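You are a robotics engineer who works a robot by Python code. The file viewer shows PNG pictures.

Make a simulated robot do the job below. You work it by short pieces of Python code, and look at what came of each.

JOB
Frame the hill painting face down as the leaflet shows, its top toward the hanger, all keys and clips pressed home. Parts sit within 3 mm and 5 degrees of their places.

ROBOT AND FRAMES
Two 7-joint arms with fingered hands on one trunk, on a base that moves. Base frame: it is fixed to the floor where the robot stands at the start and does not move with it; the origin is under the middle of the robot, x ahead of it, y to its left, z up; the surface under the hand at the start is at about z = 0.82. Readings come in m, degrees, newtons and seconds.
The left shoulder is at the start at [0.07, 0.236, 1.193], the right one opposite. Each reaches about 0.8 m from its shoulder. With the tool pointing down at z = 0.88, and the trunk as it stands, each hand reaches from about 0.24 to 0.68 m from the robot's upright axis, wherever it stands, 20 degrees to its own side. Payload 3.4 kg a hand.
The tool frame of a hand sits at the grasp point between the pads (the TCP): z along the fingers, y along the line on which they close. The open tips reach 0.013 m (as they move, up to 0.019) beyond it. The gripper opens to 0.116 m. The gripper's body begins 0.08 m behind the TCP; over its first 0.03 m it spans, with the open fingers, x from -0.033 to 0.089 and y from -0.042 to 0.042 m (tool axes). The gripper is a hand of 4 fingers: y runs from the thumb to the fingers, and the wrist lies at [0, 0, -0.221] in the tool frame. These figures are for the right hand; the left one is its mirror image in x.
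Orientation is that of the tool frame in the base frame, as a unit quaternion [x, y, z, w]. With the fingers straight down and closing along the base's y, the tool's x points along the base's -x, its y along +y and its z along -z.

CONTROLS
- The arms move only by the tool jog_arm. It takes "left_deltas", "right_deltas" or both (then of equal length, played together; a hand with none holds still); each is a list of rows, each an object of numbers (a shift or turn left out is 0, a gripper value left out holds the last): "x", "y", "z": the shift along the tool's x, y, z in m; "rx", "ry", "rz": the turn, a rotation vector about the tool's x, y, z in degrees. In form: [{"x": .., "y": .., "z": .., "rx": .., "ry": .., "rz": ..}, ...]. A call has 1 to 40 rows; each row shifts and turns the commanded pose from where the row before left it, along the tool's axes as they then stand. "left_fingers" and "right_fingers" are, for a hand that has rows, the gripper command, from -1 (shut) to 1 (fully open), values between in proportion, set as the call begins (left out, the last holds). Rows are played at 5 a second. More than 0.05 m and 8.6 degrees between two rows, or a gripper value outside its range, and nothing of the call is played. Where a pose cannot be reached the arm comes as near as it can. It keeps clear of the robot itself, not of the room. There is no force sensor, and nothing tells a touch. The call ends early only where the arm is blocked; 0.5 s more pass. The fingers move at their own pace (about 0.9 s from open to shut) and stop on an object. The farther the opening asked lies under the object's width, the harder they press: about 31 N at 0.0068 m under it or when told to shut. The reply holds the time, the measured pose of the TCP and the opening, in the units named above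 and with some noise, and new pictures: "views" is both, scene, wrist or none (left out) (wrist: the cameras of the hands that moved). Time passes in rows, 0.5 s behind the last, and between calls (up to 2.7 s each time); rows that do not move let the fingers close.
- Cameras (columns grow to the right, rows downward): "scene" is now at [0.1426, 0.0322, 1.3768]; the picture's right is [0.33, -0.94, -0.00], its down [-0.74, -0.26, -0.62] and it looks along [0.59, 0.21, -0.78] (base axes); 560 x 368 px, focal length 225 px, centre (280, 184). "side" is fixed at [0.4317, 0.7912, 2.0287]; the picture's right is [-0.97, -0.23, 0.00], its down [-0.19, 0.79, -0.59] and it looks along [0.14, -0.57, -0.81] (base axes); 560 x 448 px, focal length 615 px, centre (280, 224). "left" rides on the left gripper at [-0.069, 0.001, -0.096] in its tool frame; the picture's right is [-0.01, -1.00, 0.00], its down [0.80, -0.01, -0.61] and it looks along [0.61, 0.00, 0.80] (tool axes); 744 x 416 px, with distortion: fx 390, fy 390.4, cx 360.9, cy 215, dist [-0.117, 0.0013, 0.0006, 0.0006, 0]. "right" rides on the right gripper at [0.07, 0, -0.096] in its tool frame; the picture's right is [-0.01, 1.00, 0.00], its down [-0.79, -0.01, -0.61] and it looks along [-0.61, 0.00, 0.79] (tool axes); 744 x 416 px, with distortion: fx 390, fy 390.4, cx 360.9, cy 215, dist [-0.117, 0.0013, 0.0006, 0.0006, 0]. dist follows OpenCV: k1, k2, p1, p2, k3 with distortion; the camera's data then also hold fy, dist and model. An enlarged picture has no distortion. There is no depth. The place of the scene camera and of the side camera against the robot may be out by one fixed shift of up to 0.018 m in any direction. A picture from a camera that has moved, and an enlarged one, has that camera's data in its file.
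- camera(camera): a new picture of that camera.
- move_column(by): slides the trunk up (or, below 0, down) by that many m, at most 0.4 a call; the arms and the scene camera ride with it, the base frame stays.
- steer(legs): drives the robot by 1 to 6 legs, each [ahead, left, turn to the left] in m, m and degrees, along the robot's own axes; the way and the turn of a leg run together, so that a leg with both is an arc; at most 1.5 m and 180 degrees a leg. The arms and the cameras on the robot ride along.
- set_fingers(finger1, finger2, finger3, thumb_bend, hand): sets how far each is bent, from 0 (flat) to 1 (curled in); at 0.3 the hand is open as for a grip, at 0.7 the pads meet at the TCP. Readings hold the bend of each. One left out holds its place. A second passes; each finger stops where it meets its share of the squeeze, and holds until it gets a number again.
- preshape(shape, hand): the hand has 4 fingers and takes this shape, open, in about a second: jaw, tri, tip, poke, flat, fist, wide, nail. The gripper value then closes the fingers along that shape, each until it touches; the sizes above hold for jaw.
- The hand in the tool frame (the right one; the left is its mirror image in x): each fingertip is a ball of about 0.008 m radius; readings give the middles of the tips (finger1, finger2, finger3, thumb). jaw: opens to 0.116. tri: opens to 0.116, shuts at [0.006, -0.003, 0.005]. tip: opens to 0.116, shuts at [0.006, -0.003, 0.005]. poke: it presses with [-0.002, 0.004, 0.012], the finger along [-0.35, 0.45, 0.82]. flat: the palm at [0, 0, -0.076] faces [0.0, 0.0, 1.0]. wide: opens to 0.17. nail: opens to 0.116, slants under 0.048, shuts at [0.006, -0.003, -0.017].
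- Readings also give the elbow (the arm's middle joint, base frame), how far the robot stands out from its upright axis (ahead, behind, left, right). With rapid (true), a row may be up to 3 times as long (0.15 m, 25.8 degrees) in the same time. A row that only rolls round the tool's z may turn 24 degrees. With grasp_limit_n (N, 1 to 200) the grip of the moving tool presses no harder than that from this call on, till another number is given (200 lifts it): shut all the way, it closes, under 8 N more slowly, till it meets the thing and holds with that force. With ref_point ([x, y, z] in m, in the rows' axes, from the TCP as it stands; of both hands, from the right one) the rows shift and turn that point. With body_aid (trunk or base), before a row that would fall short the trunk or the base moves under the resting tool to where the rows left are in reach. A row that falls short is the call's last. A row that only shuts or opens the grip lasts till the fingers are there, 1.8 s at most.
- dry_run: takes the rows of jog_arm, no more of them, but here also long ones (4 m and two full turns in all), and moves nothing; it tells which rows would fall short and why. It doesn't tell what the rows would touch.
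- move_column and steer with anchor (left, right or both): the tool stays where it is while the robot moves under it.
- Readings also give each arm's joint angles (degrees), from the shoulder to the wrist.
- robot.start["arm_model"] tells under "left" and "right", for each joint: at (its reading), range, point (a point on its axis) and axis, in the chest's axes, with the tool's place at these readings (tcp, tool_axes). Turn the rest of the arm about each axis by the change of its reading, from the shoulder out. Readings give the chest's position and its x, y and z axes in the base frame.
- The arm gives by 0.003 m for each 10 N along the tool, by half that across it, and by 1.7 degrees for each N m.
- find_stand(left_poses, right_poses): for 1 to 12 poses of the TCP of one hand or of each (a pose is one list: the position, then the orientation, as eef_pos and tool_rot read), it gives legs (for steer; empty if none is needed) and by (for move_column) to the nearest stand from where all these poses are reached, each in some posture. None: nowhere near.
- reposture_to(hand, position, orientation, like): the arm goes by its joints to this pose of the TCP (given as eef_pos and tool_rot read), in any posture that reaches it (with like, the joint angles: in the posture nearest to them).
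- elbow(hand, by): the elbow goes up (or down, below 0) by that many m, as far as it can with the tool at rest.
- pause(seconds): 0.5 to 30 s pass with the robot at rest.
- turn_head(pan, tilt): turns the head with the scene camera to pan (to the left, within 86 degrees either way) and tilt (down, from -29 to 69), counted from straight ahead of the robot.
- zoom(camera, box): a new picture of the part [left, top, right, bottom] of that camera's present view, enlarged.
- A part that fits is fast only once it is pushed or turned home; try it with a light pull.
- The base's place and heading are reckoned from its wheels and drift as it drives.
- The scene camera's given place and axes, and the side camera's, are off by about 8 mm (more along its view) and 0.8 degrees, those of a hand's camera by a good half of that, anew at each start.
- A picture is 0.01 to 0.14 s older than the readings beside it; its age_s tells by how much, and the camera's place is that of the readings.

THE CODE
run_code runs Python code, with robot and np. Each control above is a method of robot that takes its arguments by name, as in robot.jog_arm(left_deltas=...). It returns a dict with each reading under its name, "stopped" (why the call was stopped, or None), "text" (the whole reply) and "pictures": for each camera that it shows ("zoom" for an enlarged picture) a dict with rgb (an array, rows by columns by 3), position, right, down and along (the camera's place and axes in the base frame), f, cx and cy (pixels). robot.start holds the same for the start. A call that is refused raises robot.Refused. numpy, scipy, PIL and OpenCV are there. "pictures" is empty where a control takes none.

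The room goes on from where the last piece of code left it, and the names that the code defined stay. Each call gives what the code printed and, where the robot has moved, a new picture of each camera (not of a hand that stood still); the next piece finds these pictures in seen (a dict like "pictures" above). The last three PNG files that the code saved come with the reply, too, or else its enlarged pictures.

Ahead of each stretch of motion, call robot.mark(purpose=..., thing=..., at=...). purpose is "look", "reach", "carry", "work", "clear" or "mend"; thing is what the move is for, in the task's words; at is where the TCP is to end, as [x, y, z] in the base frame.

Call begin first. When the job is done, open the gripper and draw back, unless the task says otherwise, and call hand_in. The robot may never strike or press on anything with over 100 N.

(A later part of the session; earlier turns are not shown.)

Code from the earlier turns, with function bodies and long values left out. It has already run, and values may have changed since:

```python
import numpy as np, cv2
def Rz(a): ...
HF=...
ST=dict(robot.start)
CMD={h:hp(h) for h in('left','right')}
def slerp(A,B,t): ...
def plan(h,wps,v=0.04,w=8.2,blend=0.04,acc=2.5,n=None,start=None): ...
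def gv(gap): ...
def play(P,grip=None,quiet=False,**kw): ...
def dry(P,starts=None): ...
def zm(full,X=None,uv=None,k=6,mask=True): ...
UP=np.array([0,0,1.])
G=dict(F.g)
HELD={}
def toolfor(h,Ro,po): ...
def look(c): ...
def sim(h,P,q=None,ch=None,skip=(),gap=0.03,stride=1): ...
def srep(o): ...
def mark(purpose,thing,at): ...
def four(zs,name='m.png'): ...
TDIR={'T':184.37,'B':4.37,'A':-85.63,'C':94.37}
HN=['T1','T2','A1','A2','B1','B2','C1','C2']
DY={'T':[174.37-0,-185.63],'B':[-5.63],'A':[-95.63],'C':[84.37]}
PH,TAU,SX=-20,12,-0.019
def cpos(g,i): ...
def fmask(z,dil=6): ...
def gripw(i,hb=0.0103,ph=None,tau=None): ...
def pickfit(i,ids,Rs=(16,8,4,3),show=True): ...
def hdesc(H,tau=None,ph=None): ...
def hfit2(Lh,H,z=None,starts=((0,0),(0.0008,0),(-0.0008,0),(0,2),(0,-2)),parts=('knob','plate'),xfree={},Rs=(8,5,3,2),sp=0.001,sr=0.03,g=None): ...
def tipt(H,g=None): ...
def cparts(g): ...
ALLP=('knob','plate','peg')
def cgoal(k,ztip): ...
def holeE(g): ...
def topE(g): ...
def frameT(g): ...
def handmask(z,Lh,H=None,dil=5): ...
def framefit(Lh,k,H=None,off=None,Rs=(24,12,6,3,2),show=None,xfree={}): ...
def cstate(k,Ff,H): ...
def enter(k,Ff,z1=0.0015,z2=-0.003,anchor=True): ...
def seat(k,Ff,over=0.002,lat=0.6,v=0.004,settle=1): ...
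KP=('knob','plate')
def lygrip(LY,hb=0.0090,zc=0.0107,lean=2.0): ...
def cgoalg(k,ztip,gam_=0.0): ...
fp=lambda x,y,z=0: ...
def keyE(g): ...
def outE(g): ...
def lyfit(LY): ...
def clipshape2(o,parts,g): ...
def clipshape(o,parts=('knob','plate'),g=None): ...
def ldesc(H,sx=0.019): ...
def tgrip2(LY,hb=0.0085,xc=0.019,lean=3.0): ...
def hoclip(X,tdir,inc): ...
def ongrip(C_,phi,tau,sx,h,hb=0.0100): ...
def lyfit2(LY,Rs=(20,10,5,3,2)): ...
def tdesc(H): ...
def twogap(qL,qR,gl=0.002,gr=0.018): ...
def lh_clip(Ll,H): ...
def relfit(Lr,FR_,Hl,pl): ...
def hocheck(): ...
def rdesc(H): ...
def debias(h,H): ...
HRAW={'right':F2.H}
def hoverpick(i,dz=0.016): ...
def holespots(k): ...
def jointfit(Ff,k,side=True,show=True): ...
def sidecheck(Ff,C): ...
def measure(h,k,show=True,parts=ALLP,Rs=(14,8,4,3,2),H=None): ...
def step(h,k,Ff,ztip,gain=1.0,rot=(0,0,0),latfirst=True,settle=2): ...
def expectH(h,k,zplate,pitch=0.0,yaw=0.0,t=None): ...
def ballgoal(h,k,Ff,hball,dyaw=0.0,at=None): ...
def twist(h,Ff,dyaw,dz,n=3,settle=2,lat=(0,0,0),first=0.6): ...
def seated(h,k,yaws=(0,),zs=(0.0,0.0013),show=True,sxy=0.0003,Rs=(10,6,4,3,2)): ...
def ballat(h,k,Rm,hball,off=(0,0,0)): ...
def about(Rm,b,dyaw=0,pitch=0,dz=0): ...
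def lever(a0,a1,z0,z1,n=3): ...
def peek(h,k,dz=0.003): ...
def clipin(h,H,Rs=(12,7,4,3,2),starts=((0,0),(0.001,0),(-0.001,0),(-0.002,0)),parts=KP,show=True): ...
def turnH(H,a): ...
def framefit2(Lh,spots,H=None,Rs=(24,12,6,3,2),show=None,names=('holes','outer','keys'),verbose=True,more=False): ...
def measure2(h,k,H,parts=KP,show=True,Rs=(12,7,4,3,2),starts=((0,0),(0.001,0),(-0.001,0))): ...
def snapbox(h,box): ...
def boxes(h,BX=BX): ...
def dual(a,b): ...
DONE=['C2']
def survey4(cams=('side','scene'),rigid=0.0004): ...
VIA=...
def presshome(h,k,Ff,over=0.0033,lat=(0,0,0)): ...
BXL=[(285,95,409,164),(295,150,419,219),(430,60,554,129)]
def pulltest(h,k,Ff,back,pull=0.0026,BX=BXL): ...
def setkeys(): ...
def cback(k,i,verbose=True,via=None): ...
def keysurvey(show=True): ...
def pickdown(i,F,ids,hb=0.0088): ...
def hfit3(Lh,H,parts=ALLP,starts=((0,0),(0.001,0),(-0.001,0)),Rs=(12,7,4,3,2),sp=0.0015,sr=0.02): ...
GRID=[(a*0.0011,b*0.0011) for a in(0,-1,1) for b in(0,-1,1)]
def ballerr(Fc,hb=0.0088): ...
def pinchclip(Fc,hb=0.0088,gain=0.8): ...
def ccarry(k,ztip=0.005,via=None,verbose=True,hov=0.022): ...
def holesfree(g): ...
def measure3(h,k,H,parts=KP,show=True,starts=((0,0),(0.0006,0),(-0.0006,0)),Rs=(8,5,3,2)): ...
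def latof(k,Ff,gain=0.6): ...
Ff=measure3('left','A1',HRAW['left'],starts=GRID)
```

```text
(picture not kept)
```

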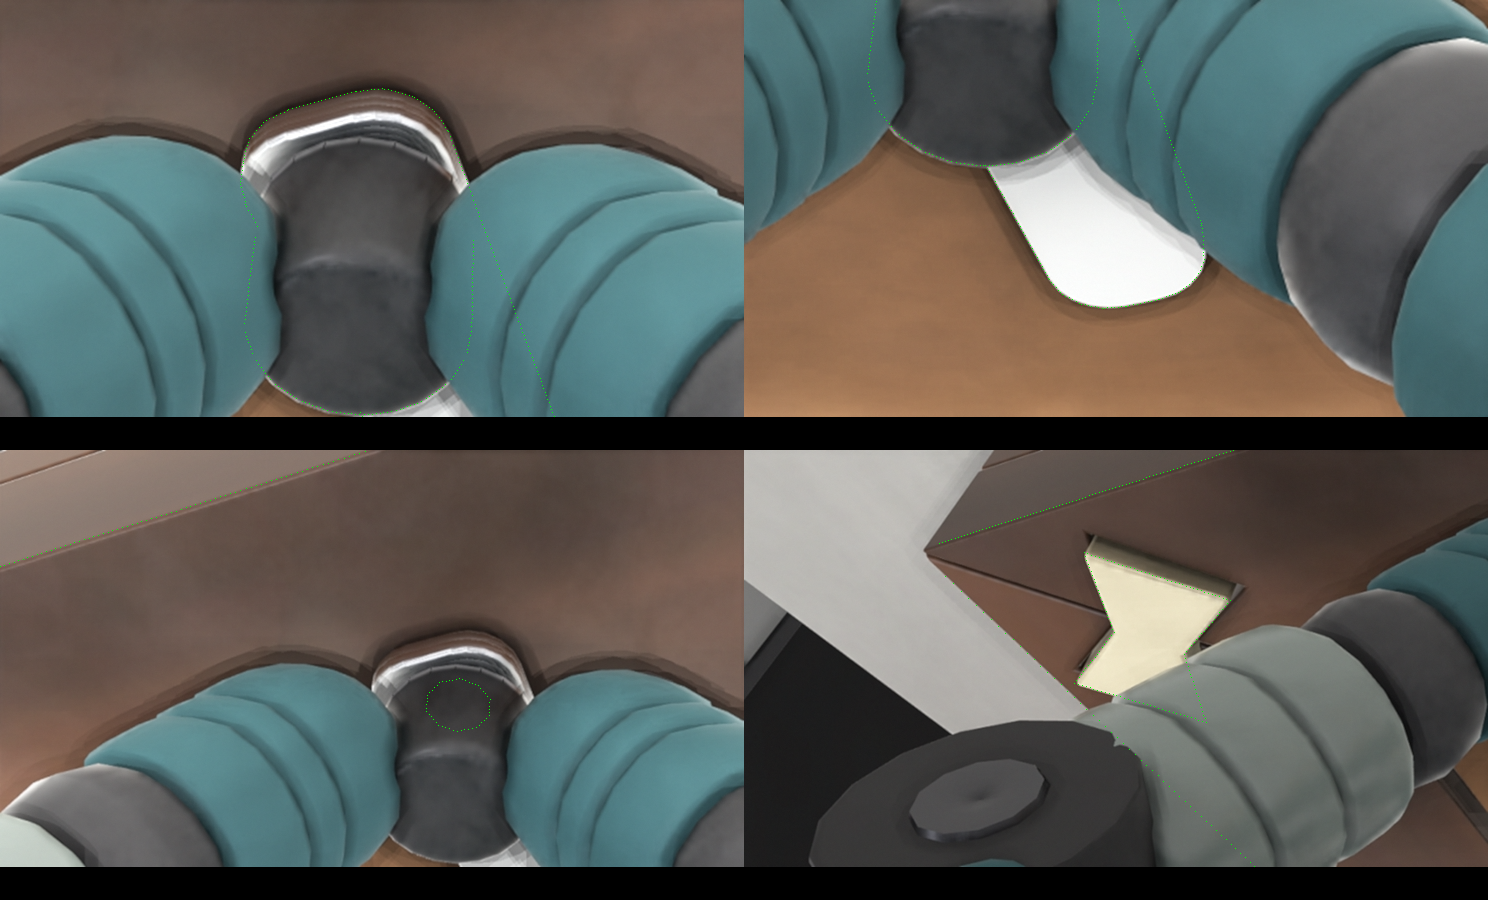

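```python
def pulltest(h,k,Ff,back,pull=0.0023,BX=BXL):
    A0=boxes(h,BX); p,Rm=CMD[h]; mark('work','try the clip with a light pull',p+UP*(back+pull)); z0=Ff.plate[2]
    play({h:[(p+UP*back,Rm),(p+UP*(back+pull),Rm)]},quiet=True); print('pulled',ST[h+'_fingertips'],ST['time_s']); A1=boxes(h,BX)
    F2=measure3(h,k,HRAW[h],show=False,starts=GRID); print('plate rose by',round(F2.plate[2]-z0,2),'hand rose by',round((F2.t[2]-Ff.t[2])*1000,2),'of',round((back+pull)*1000,1))
    four([dual(a,b) for a,b in zip(A0,A1)]+[np.array(F2.Fh.draw(F2.Fh.z,['H'],scale=1))]); return F2
Ff=pulltest('left','A1',Ff,0.0028,BX=BXL[:2]+[(120,110,244,179)])
```

```text
pulled [[-0.0184, 0.0126, 0.0055], [0.0183, 0.007, 0.0043], [0.0193, -0.0061, 0.0037], [-0.0193, -0.0117, 0.0046]] 583.8
left true-cmd [ 0.3  -0.06  1.55] [ 0.01 -0.29 -0.05] true-read [-1.91 -0.09  1.75] [ 0.1  -0.28  0.07]  sc [183, 183, 182, 182, 182, 182, 182, 182, 182, 182]
  tip (in,side,up) [-2.08  1.93 -6.01] plate [-1.99  2.07  3.06] rpy [-0.91  0.55 -0.45] | ball in clip [-0.2   1.08  8.91] fit [101, 99, 89, 79, 65, 47, 43, 35, 24]
plate rose by 2.96 hand rose by 2.77 of 5.1
at 584 s; pictures: scene, side, t.png, m.png
```

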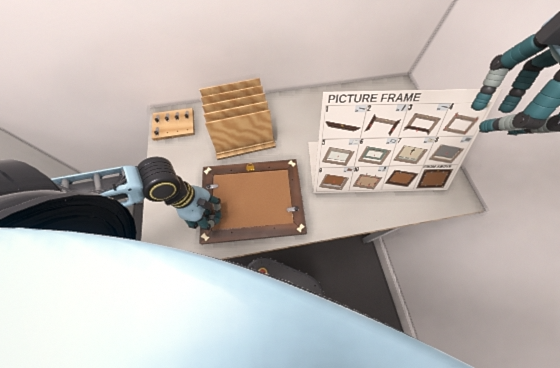

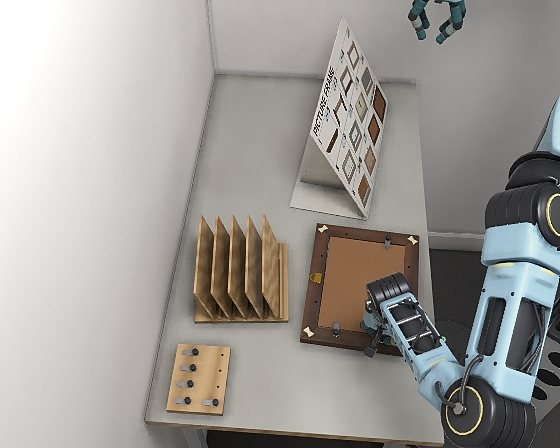

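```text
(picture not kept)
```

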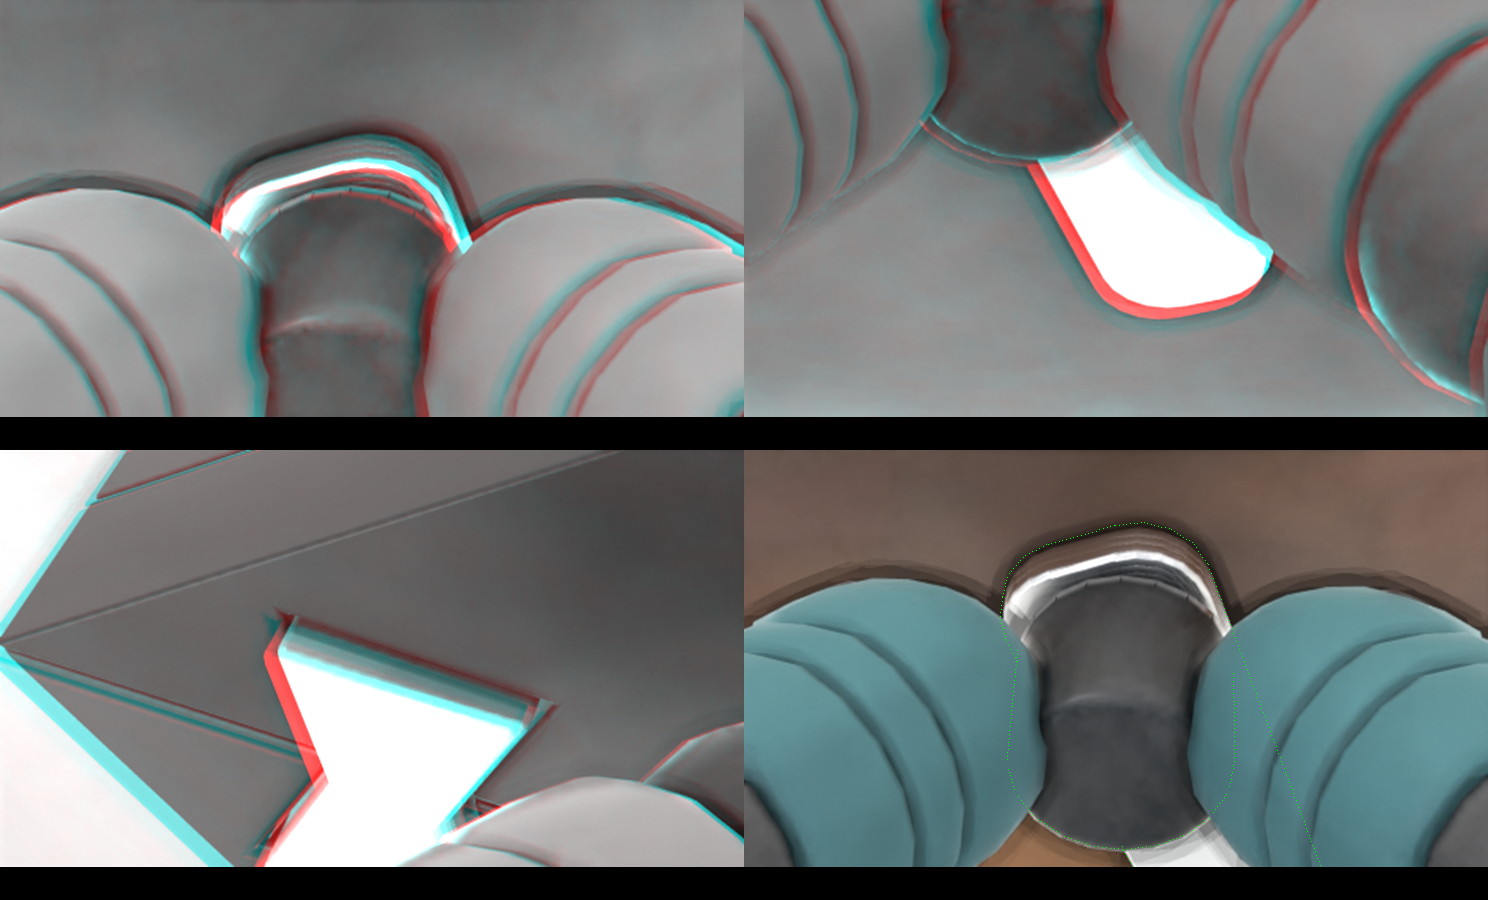

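```python
Lh=look('left'); Ld=look('side'); Ls=look('scene')
four([zm(Lh,fp(-106,138,0),k=6,mask=False)['rgb'],zm(Lh,fp(-75,150,-8),k=3,mask=False)['rgb'],zm(Ld,fp(60,150,-5),k=6,mask=False)['rgb'][:416],zm(Ls,fp(-104,134,0),k=6,mask=False)['rgb']])
sp=holespots('A1'); F3=framefit2(Lh,[sp[0],sp[1],sp[2]],HRAW['left'],Rs=(20,10,5,3,2),names=('outer',),more=True)
Rg=Rz(np.radians(TDIR['A'])); print('plate on rail A',(Rg.T@(F3.t+F3.Rt@Ff.H[1]-HF['A1'](G))*1000).round(2))
```

```text
left true-cmd [-0.32 -1.28 -1.08] [-0.2  -0.21 -0.24] true-read [-2.53 -1.3  -0.88] [-0.1  -0.2  -0.13] [('o', 17, 0.16), ('o', 26, 0.3), ('o', 29, 0.64)] sc [58, 58, 58, 58, 58, 58, 58, 58, 58, 58]
plate on rail A [-0.76  1.37  0.36]
at 584 s; pictures: m.png, t.png
```

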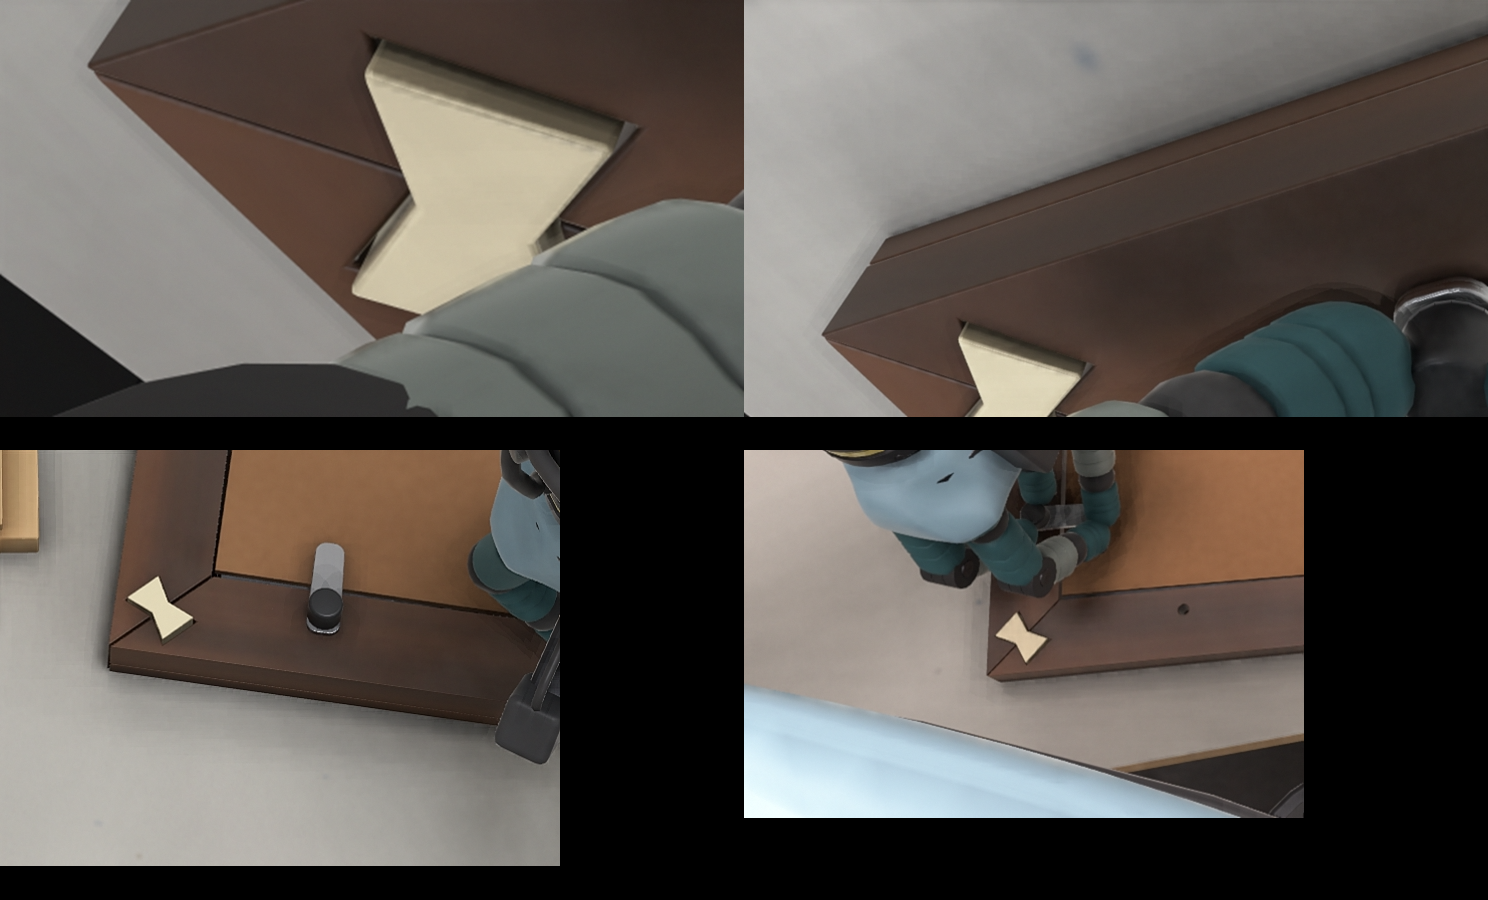

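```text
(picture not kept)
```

```python
holespots0=holespots
def holespots(k): return holespots0(k)+[(fp(sx*104,sy*134,0),5) for sx in(1,-1) for sy in(1,-1) if np.linalg.norm(fp(sx*104,sy*134,0)-HF[k](G))>0.1]+[(HF[j](G),5) for j in HN if j not in DONE and j[0]!=k[0]]
Ff=measure3('left','A1',HRAW['left'],starts=GRID,show=False)
four([np.array(Ff.draw(z_,['holes','outer','keys'],scale=1)) for z_,_ in Ff.vs[-6:]])
```

```text
left true-cmd [-0.89 -0.97 -0.01] [-0.   -0.09 -0.1 ] true-read [-3.1  -1.    0.19] [ 0.1  -0.08  0.01]  sc [477, 476, 476, 476, 476, 476, 476, 476, 475, 463]
  tip (in,side,up) [-0.21  0.29 -8.67] plate [-0.16  0.39  0.39] rpy [-0.64  0.27 -0.63] | ball in clip [-1.19  1.51  9.99] fit [103, 93, 83, 59, 56, 52, 50, 41, 39]
at 584 s; pictures: t.png, m.png
```

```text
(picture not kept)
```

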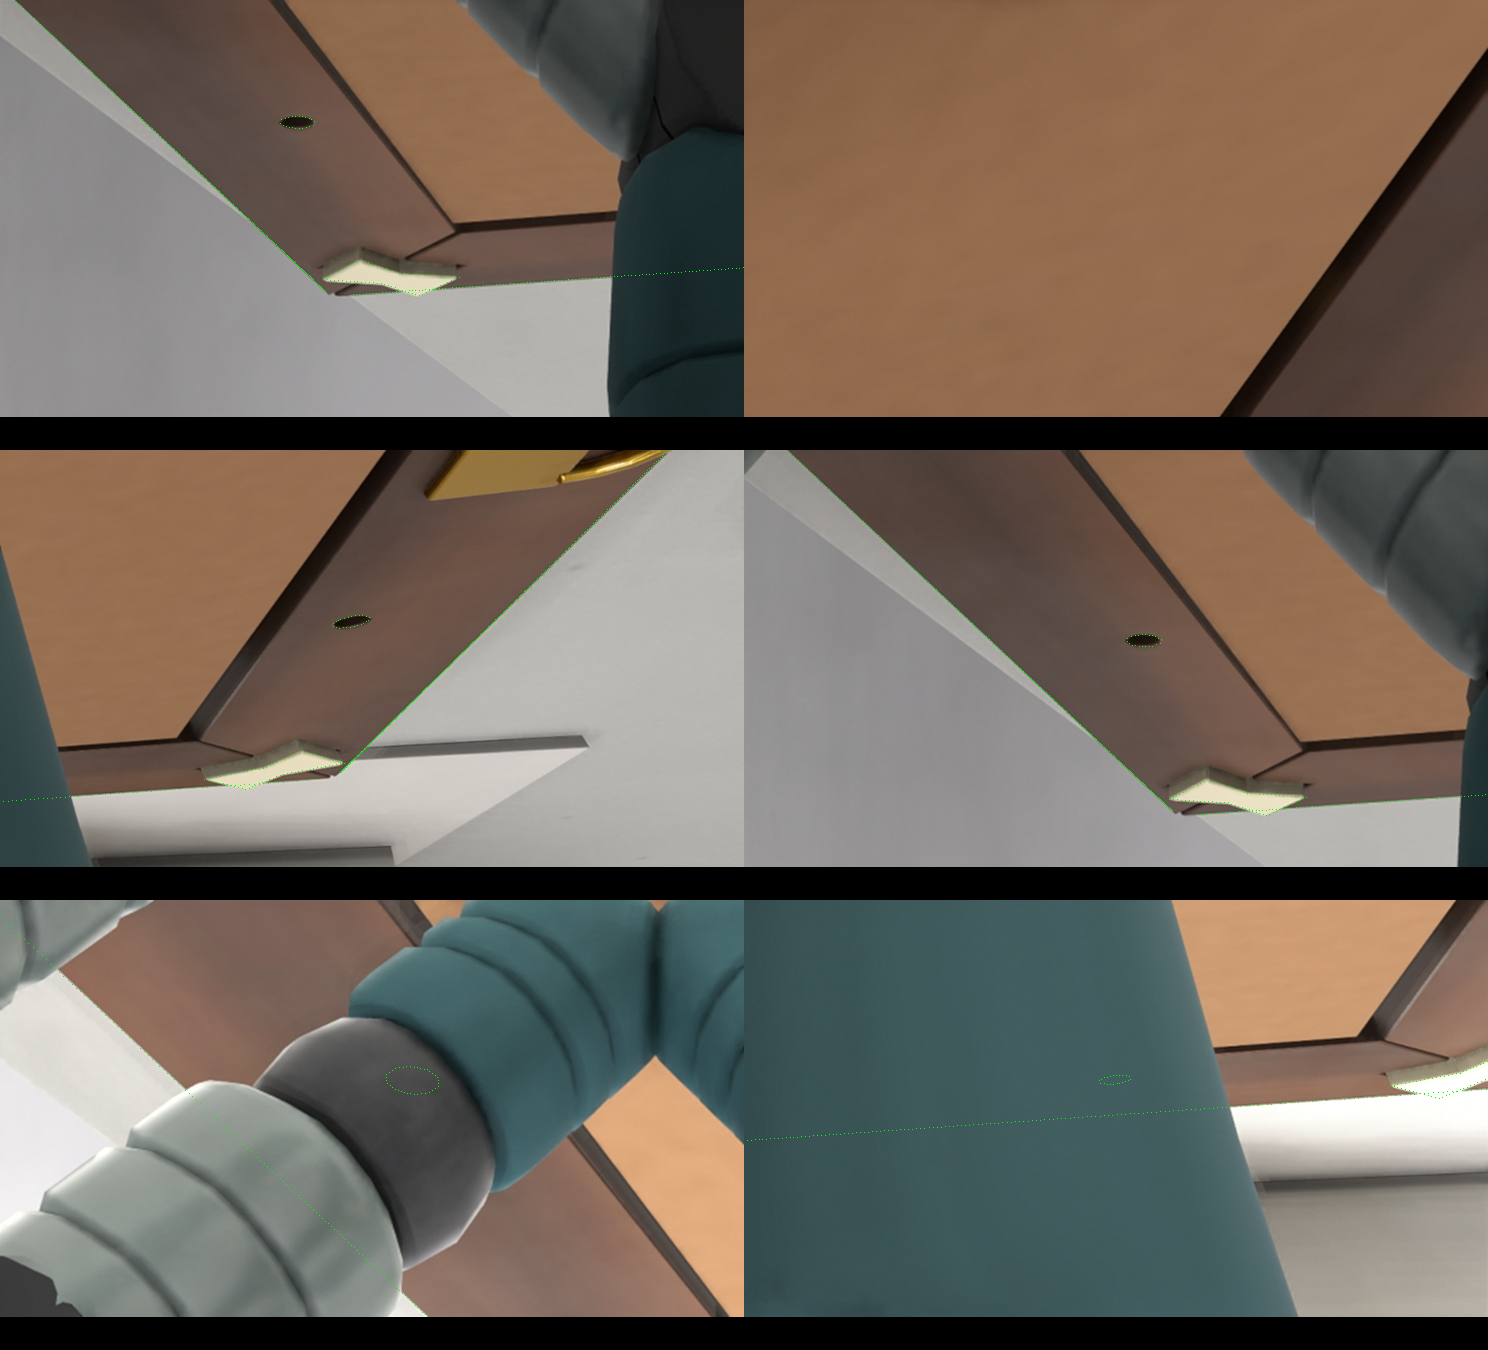

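```python
p,Rm=CMD['left']; A0=boxes('left',BXL[:2]+[(400,100,524,169)]); play({'left':[(p+UP*0.0015,Rm)]},quiet=True); A1=boxes('left',BXL[:2]+[(400,100,524,169)])
F2=measure3('left','A1',HRAW['left'],show=False,starts=GRID); four([dual(a,b) for a,b in zip(A0,A1)]+[np.array(F2.Fh.draw(F2.Fh.z,['H'],scale=1))])
```

```text
left true-cmd [ 0.28  0.09 -0.02] [-0.26 -0.07 -0.36] true-read [-2.75 -0.42 -0.52] [-0.07  0.   -0.26]  sc [372, 372, 372, 372, 371, 371, 371, 371, 371, 371]
  tip (in,side,up) [-1.48  1.95 -7.07] plate [-1.33  2.07  1.99] rpy [-0.73  0.92 -1.06] | ball in clip [-1.03  1.13  9.79] fit [105, 96, 95, 94, 62, 62, 60, 55, 44]
at 585 s; pictures: scene, side, t.png, m.png
```

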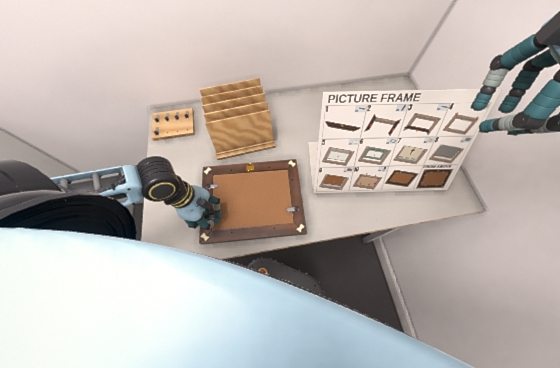

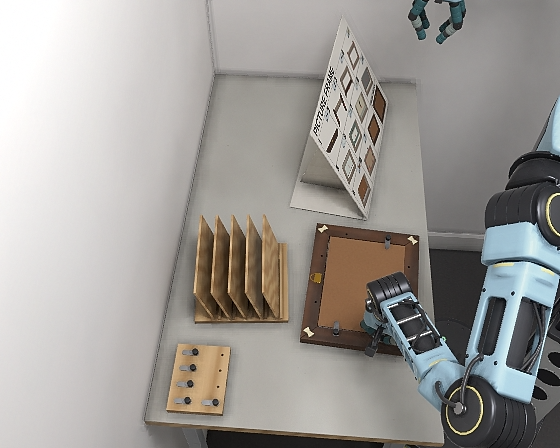

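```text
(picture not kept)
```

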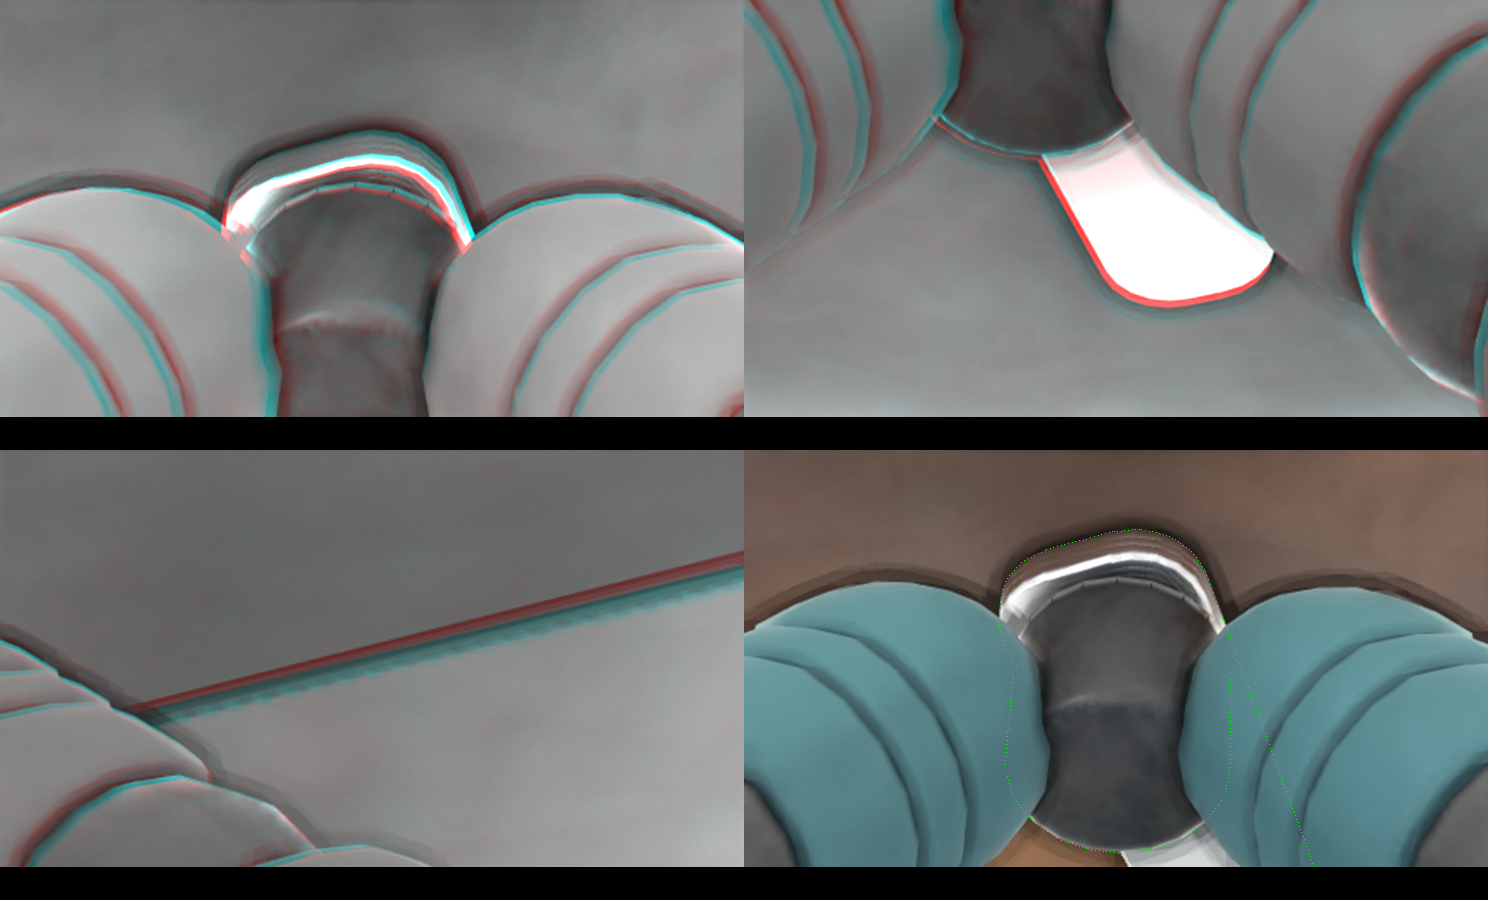

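```python
def letclip(k,down=0.0025):
    p,Rm=CMD['left']; mark('clear','the clip',p+UP*0.012)
    play({'left':[(p-UP*down,Rm)]},quiet=True); p,Rm=CMD['left']
    play({'left':[(p,Rm),(p+UP*0.005,Rm),(p+UP*0.014,Rm)]},{'left':gv(0.018)},quiet=True); print(ST['left_fingertips'],ST['time_s'])
    if k not in DONE: DONE.append(k)
    return seated('left',k,yaws=(0,),zs=(0.0,0.0006,0.0013),sxy=0.0005,Rs=(8,6,4,3,2))
Fs=letclip('A1')
```

```text
[[-0.0186, 0.0165, 0.0039], [0.0193, 0.0165, 0.0053], [0.0194, -0.0169, 0.0044], [-0.0192, -0.0171, 0.0047]] 587.0
left true-cmd [-1.32 -1.2   0.23] [ 0.02 -0.17 -0.14] true-read [-1.13 -1.17  0.33] [ 0.11 -0.16 -0.03]  sc [512, 512, 511, 511]
   plate [-0.08  0.27  0.61] rpy [ 0.35  0.26 -0.53] 158
   plate [0.05 0.22 0.4 ] rpy [ 0.46  0.12 -0.45] 156
   plate [0.08 0.2  0.34] rpy [ 0.48  0.09 -0.42] 156
   ball over hole [-1.1   1.59 23.62]
at 587 s; pictures: scene, left, side, t.png, m.png
```

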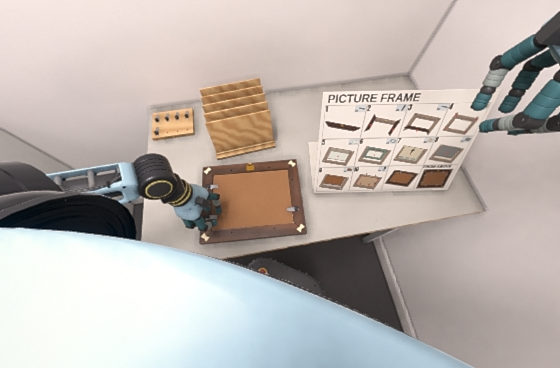

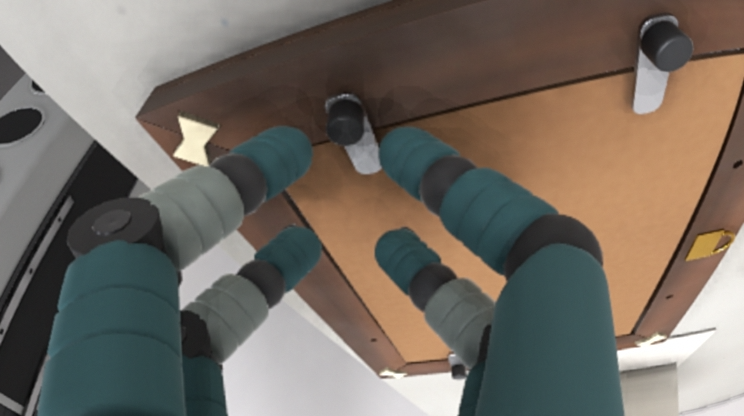

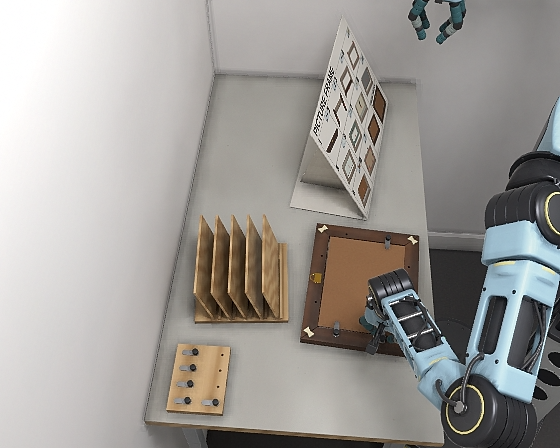

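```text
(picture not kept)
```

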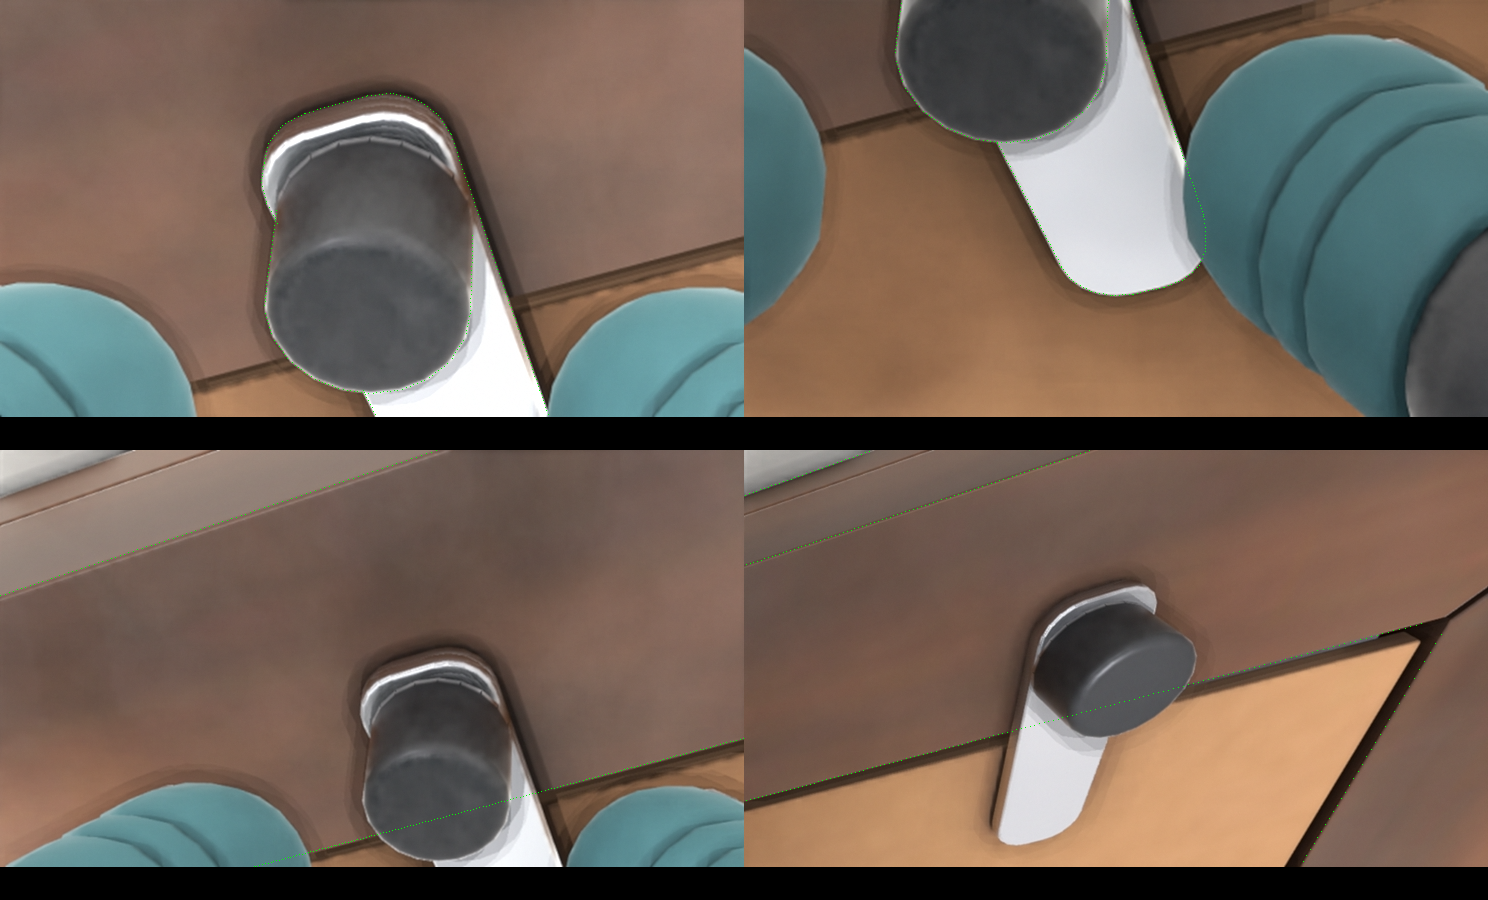

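```python
LEFT=[7,0,1,2,3]
def heldfor(i,ph,tau):
    w=gripw(i,hb=0.009,ph=ph,tau=tau); R_,p_=cpos(G,i); return w,(w[1].T@R_,w[1].T@(p_-w[0]))
def chain(k0,i,k,ph,tau,via=None):
    global PH,TAU
    keep=(PH,TAU,CMD['left'],HELD['left']); PH,TAU=ph,tau
    try:
        P1=cback(k0,i,verbose=False); w,H=heldfor(i,ph,tau); CMD['left']=w; HELD['left']=H
        p,Rm=w; wg=toolfor('left',*cgoal(k,0.004)); dy=DY[k[0]][0]; rot=lambda t:Rz(np.radians(dy)*t)@slerp(Rm,Rz(-np.radians(dy))@wg[1],t); p1=p+UP*0.016
        P2=plan('left',[(p1+UP*0.012,Rm,0.012)]+[(np.array(x),rot(t)) for x,t in (via or VIA[k])]+[(wg[0]+UP*0.022,wg[1],0.018),wg],v=0.045,w=8.4,blend=0.05,start=(p1,Rm))+[(wg[0]-UP*0.016,wg[1])]
    finally: PH,TAU,CMD['left'],HELD['left']=keep
    P=P1+[w]+P2; o=sim('left',P,gap=0.01); Pd=P if len(P)<=40 else P1[::2]+[w]+P2
    print(i,k,ph,tau,len(P1),len(P2),srep(o),dry({'left':Pd[-40:]})[:150])
for ph,tau in ((-20,12),(-20,5),(-10,4),(-28,4),(0,4),(15,4)): chain('A1',7,'B2',ph,tau)
```

```text
7 B2 -20 12 15 14 ({'e': 0.0, 'self': 0.044, 'lim': 0.291, 'dP': 0.06, 'dGl': 0.072, 'wall': 0.078, 'table': 0.052}, [-38.0, 42.0, -29.0, 136.0, -0.0, -76.0, -34.0]) every row is in reach
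7 B2 -20 5 15 14 ({'e': 0.0, 'self': 0.063, 'lim': 2.78, 'dP': 0.056, 'dGl': 0.069, 'wall': 0.07, 'table': 0.053}, [-28.0, 46.0, -32.0, 134.0, 12.0, -82.0, -32.0]) every row is in reach
7 B2 -10 4 16 14 ({'e': 0.0, 'self': 0.067, 'lim': 3.23, 'dP': 0.051, 'dGl': 0.067, 'dBk': 0.079, 'wall': 0.065, 'table': 0.053}, [-29.0, 44.0, -30.0, 134.0, 13.0, -83.0, -24.0]) every row is in reach
7 B2 -28 4 14 14 ({'e': 0.0, 'self': 0.066, 'lim': 3.237, 'dP': 0.06, 'dGl': 0.071, 'wall': 0.068, 'table': 0.053}, [-26.0, 47.0, -34.0, 134.0, 15.0, -82.0, -39.0]) every row is in reach
7 B2 0 4 17 14 ({'e': 0.0, 'self': 0.067, 'lim': 3.216, 'dP': 0.051, 'dGl': 0.063, 'dBk': 0.077, 'wall': 0.065, 'table': 0.053}, [-31.0, 42.0, -28.0, 134.0, 11.0, -84.0, -17.0]) every row is in reach
7 B2 15 4 19 14 ({'e': 0.0, 'self': 0.067, 'lim': 3.183, 'dP': 0.049, 'dGl': 0.062, 'dBk': 0.079, 'wall': 0.066, 'table': 0.053}, [-34.0, 38.0, -25.0, 134.0, 9.0, -86.0, -5.0]) every row is in reach
at 587 s; pictures: scene, side
```

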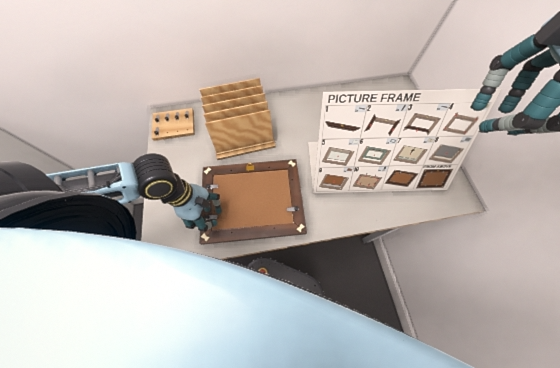

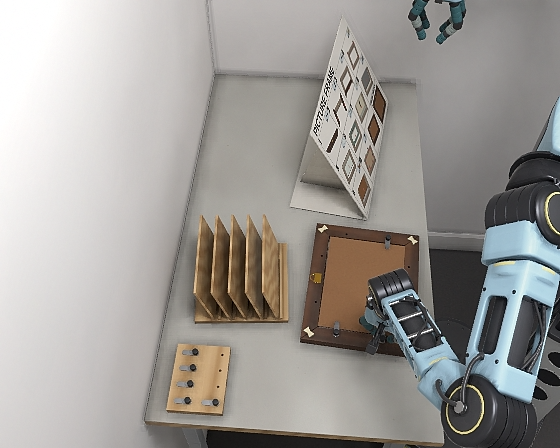

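```python
PH,TAU=-20,5
P=cback('A1',7); mark('reach','fourth clip',gripw(7,hb=0.0088)[0])
play({'left':P+[P[-1]]},{'left':gv(0.018)},quiet=True); print(ST['left_fingertips'],ST['time_s'])
def hoverfit(i,ids):
    F=pickfit(i,ids,show=False); R_,p_=cpos(G,i); Fc=clipin('left',(F.Rt.T@R_,F.Rt.T@(p_-F.t)),starts=GRID,Rs=(8,5,3,2)); print('err from hover place',((ballerr(Fc,0.0088+0.016))*1000).round(2)); return F,Fc
F,Fc=hoverfit(7,[7,3,2])
```

```text
A1 7 15 ({'e': 0.0, 'lim': 8.471, 'dP': 0.07, 'dGl': 0.08, 'wall': 0.07, 'table': 0.068}, [15.0, 55.0, -11.0, 57.0, 59.0, -72.0, -100.0]) every row is in reach
[[-0.0186, 0.0165, 0.0039], [0.0193, 0.0165, 0.0053], [0.0194, -0.0169, 0.0044], [-0.0192, -0.0171, 0.0047]] 591.2
true-cmd [ 0.36 -1.48  1.61] [0.09 0.05 0.06] true-read [-3.25  0.17  1.05] ball-knob x,y,h [ 0.57  1.4  26.43] [(93, 0.57), (33, 0.67), (65, 0.37)]
ball in clip [ 0.89 -1.76 26.35] raw [ 0.89 -1.76 26.35] clip rpy in world [-0.4 -0.   9.8] [155, 153, 108, 105, 91, 86, 77, 73, 72]
err from hover place [ 1.17 -1.57  1.57]
at 591 s; pictures: scene, left, side, t.png, m.png
```

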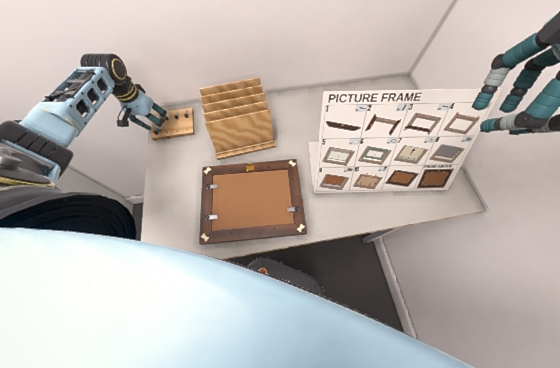

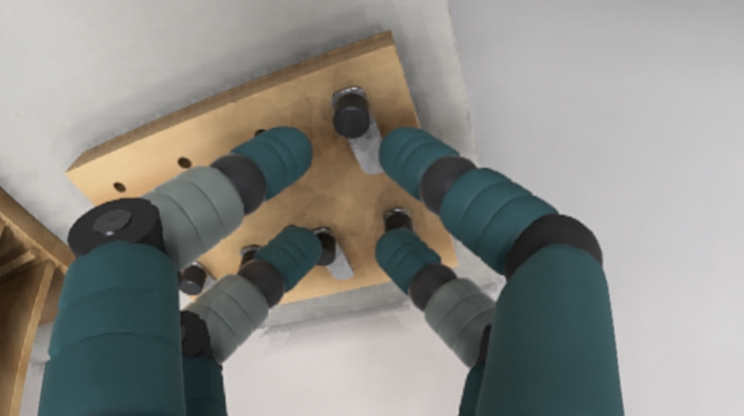

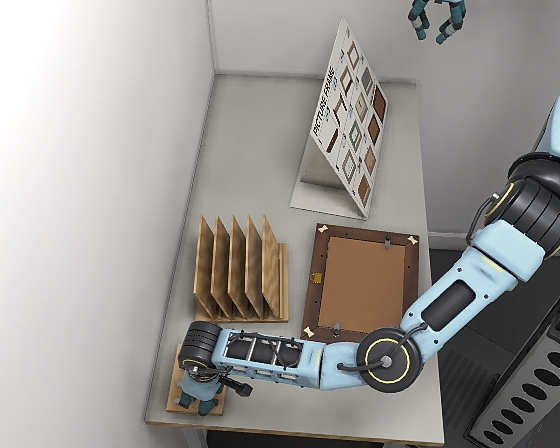

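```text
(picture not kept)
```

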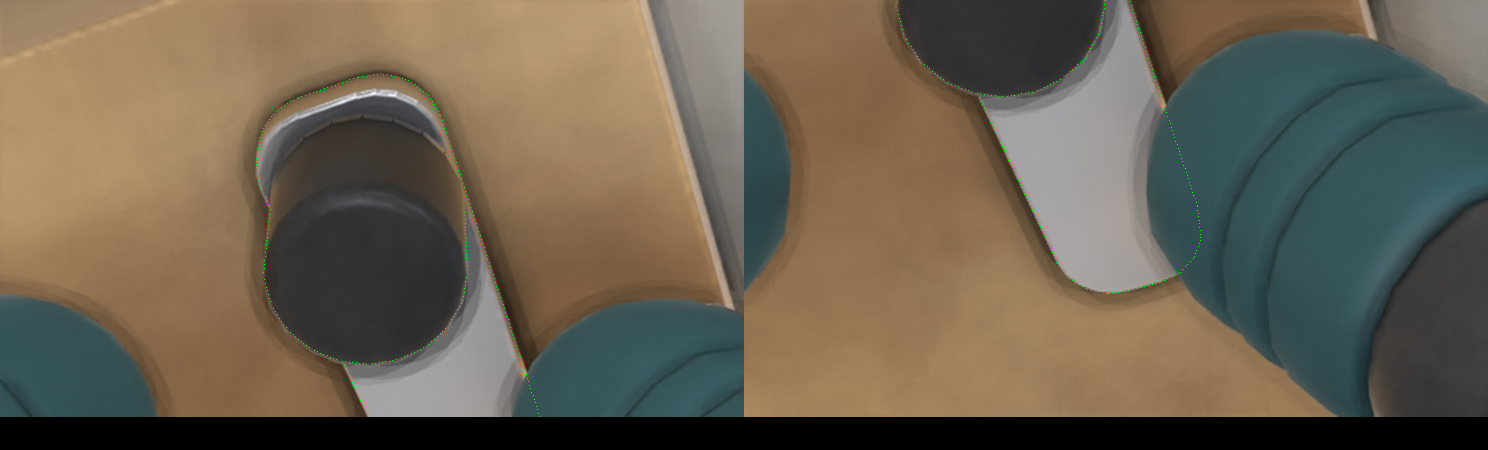

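```python
def pickdown(i,Fc,hb=0.0088,gain=0.8):
    pl,Rl=CMD['left']; e=ballerr(Fc,hb+0.016); d=-e*gain-UP*0.016; mark('reach','next clip',pl+d)
    P=[(pl+d*[min(1,2*t),min(1,2*t),t],Rl) for t in (0.3,0.65,0.9,1.0)]
    play({'left':P},quiet=True); Fc=clipin('left',(Fc.H[0],Fc.H[1]-Rl.T@(-e-UP*0.016)),starts=GRID,Rs=(12,8,5,3,2),show=False); print('err',(ballerr(Fc,hb)*1000).round(2)); return Fc
Fc=pickdown(7,Fc)
if Fc.sc>125: Fc=pinchclip(Fc)
else: four([np.array(Fc.draw(z_,['H'],scale=1)) for z_ in(Fc.z,Fc.z2)])
```

```text
ball in clip [-0.08 -0.45  8.95] raw [-0.08 -0.45  8.95] clip rpy in world [-0.3  0.2  9.8] [191, 176, 168, 168, 138, 101, 67, 66, 63]
err [-0.01 -0.45  0.15]
corr [ 0.    0.36 -0.12]
[[-0.0191, 0.0122, 0.0039], [0.0181, 0.0038, 0.0034], [0.019, -0.0069, 0.0044], [-0.0191, -0.0101, 0.0038]] 593.8
ball in clip [0.07 0.92 7.6 ] raw [0.07 0.92 7.6 ] clip rpy in world [ 0.5  0.3 10. ] [105, 103, 103, 103, 51, 44, 39, 27, 13]
at 594 s; pictures: scene, left, side, t.png, m.png
```

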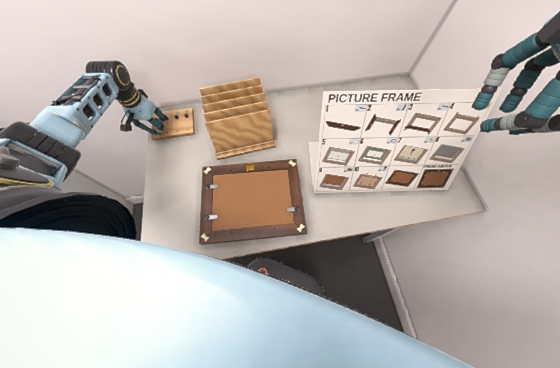

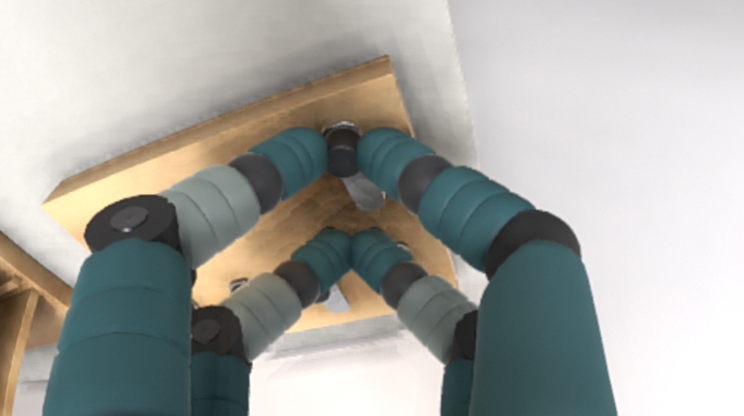

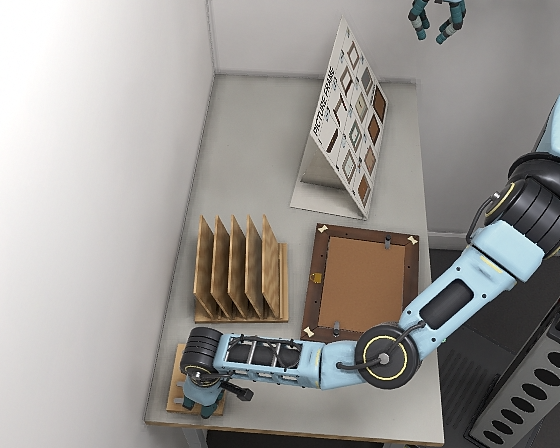

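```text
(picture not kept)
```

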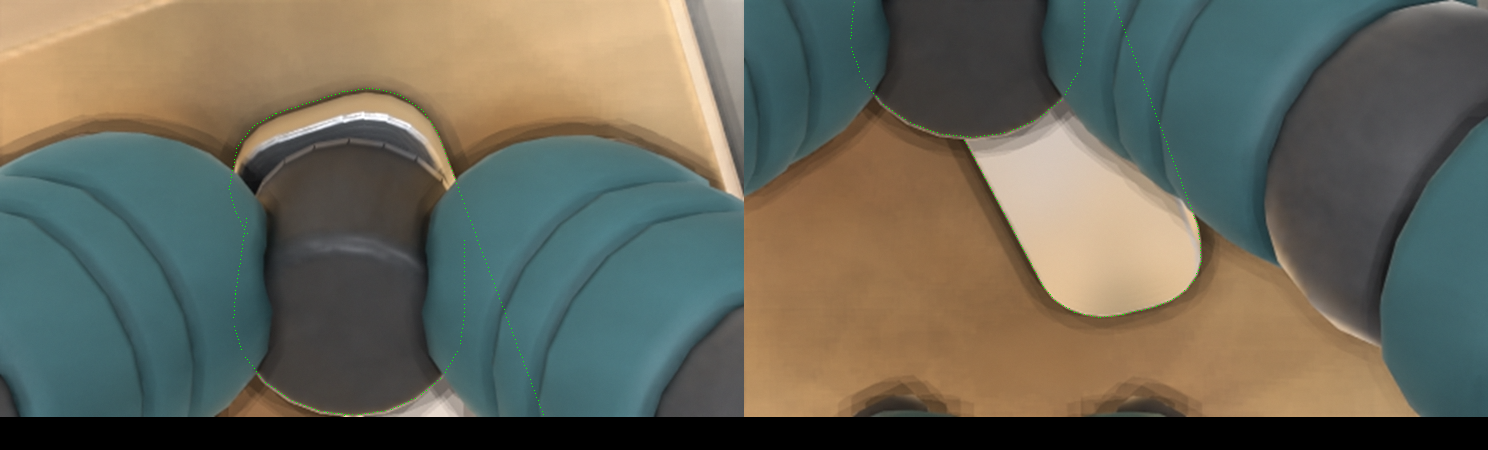

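```python
def goto(k,ztip=0.004,**kw):
    P=ccarry(k,ztip,**kw)
    if not ccarry.ok: return None
    mark('carry','next clip to its hole in the frame',P[-1][0]); play({'left':P+[P[-1]]},quiet=True); print(ST['left_fingertips'],ST['time_s'],ST.get('stopped'))
    return measure3('left',k,HRAW['left'],parts=ALLP,starts=GRID,Rs=(12,8,5,3,2))
Ff=goto('B2')
```

```text
B2 15 ({'e': 0.0, 'self': 0.064, 'lim': 2.394, 'dP': 0.056, 'dGl': 0.069, 'wall': 0.07, 'table': 0.056}, [-31.0, 45.0, -29.0, 138.0, 13.0, -84.0, -34.0]) every row is in reach lowest tip off the ends 0.8594
[[-0.0187, 0.0129, 0.0046], [0.0192, 0.005, 0.0042], [0.0194, -0.0082, 0.0041], [-0.0195, -0.0107, 0.0053]] 598.0 None
left true-cmd [-1.39  0.47  3.28] [ 0.05 -0.12 -0.05] true-read [-3.52 -0.9  -0.3 ] [0.28 0.07 0.13]  sc [291, 291, 290, 290, 290, 290, 290, 290, 103, 102]
  tip (in,side,up) [-0.38  0.12  5.41] plate [-0.23  0.2  14.47] rpy [-0.53  0.96 -1.4 ] | ball in clip [-1.21  1.22  9.44] fit [102, 101, 100, 77, 71, 60, 59, 56, 45]
at 598 s; pictures: scene, left, side, t.png, m.png
```

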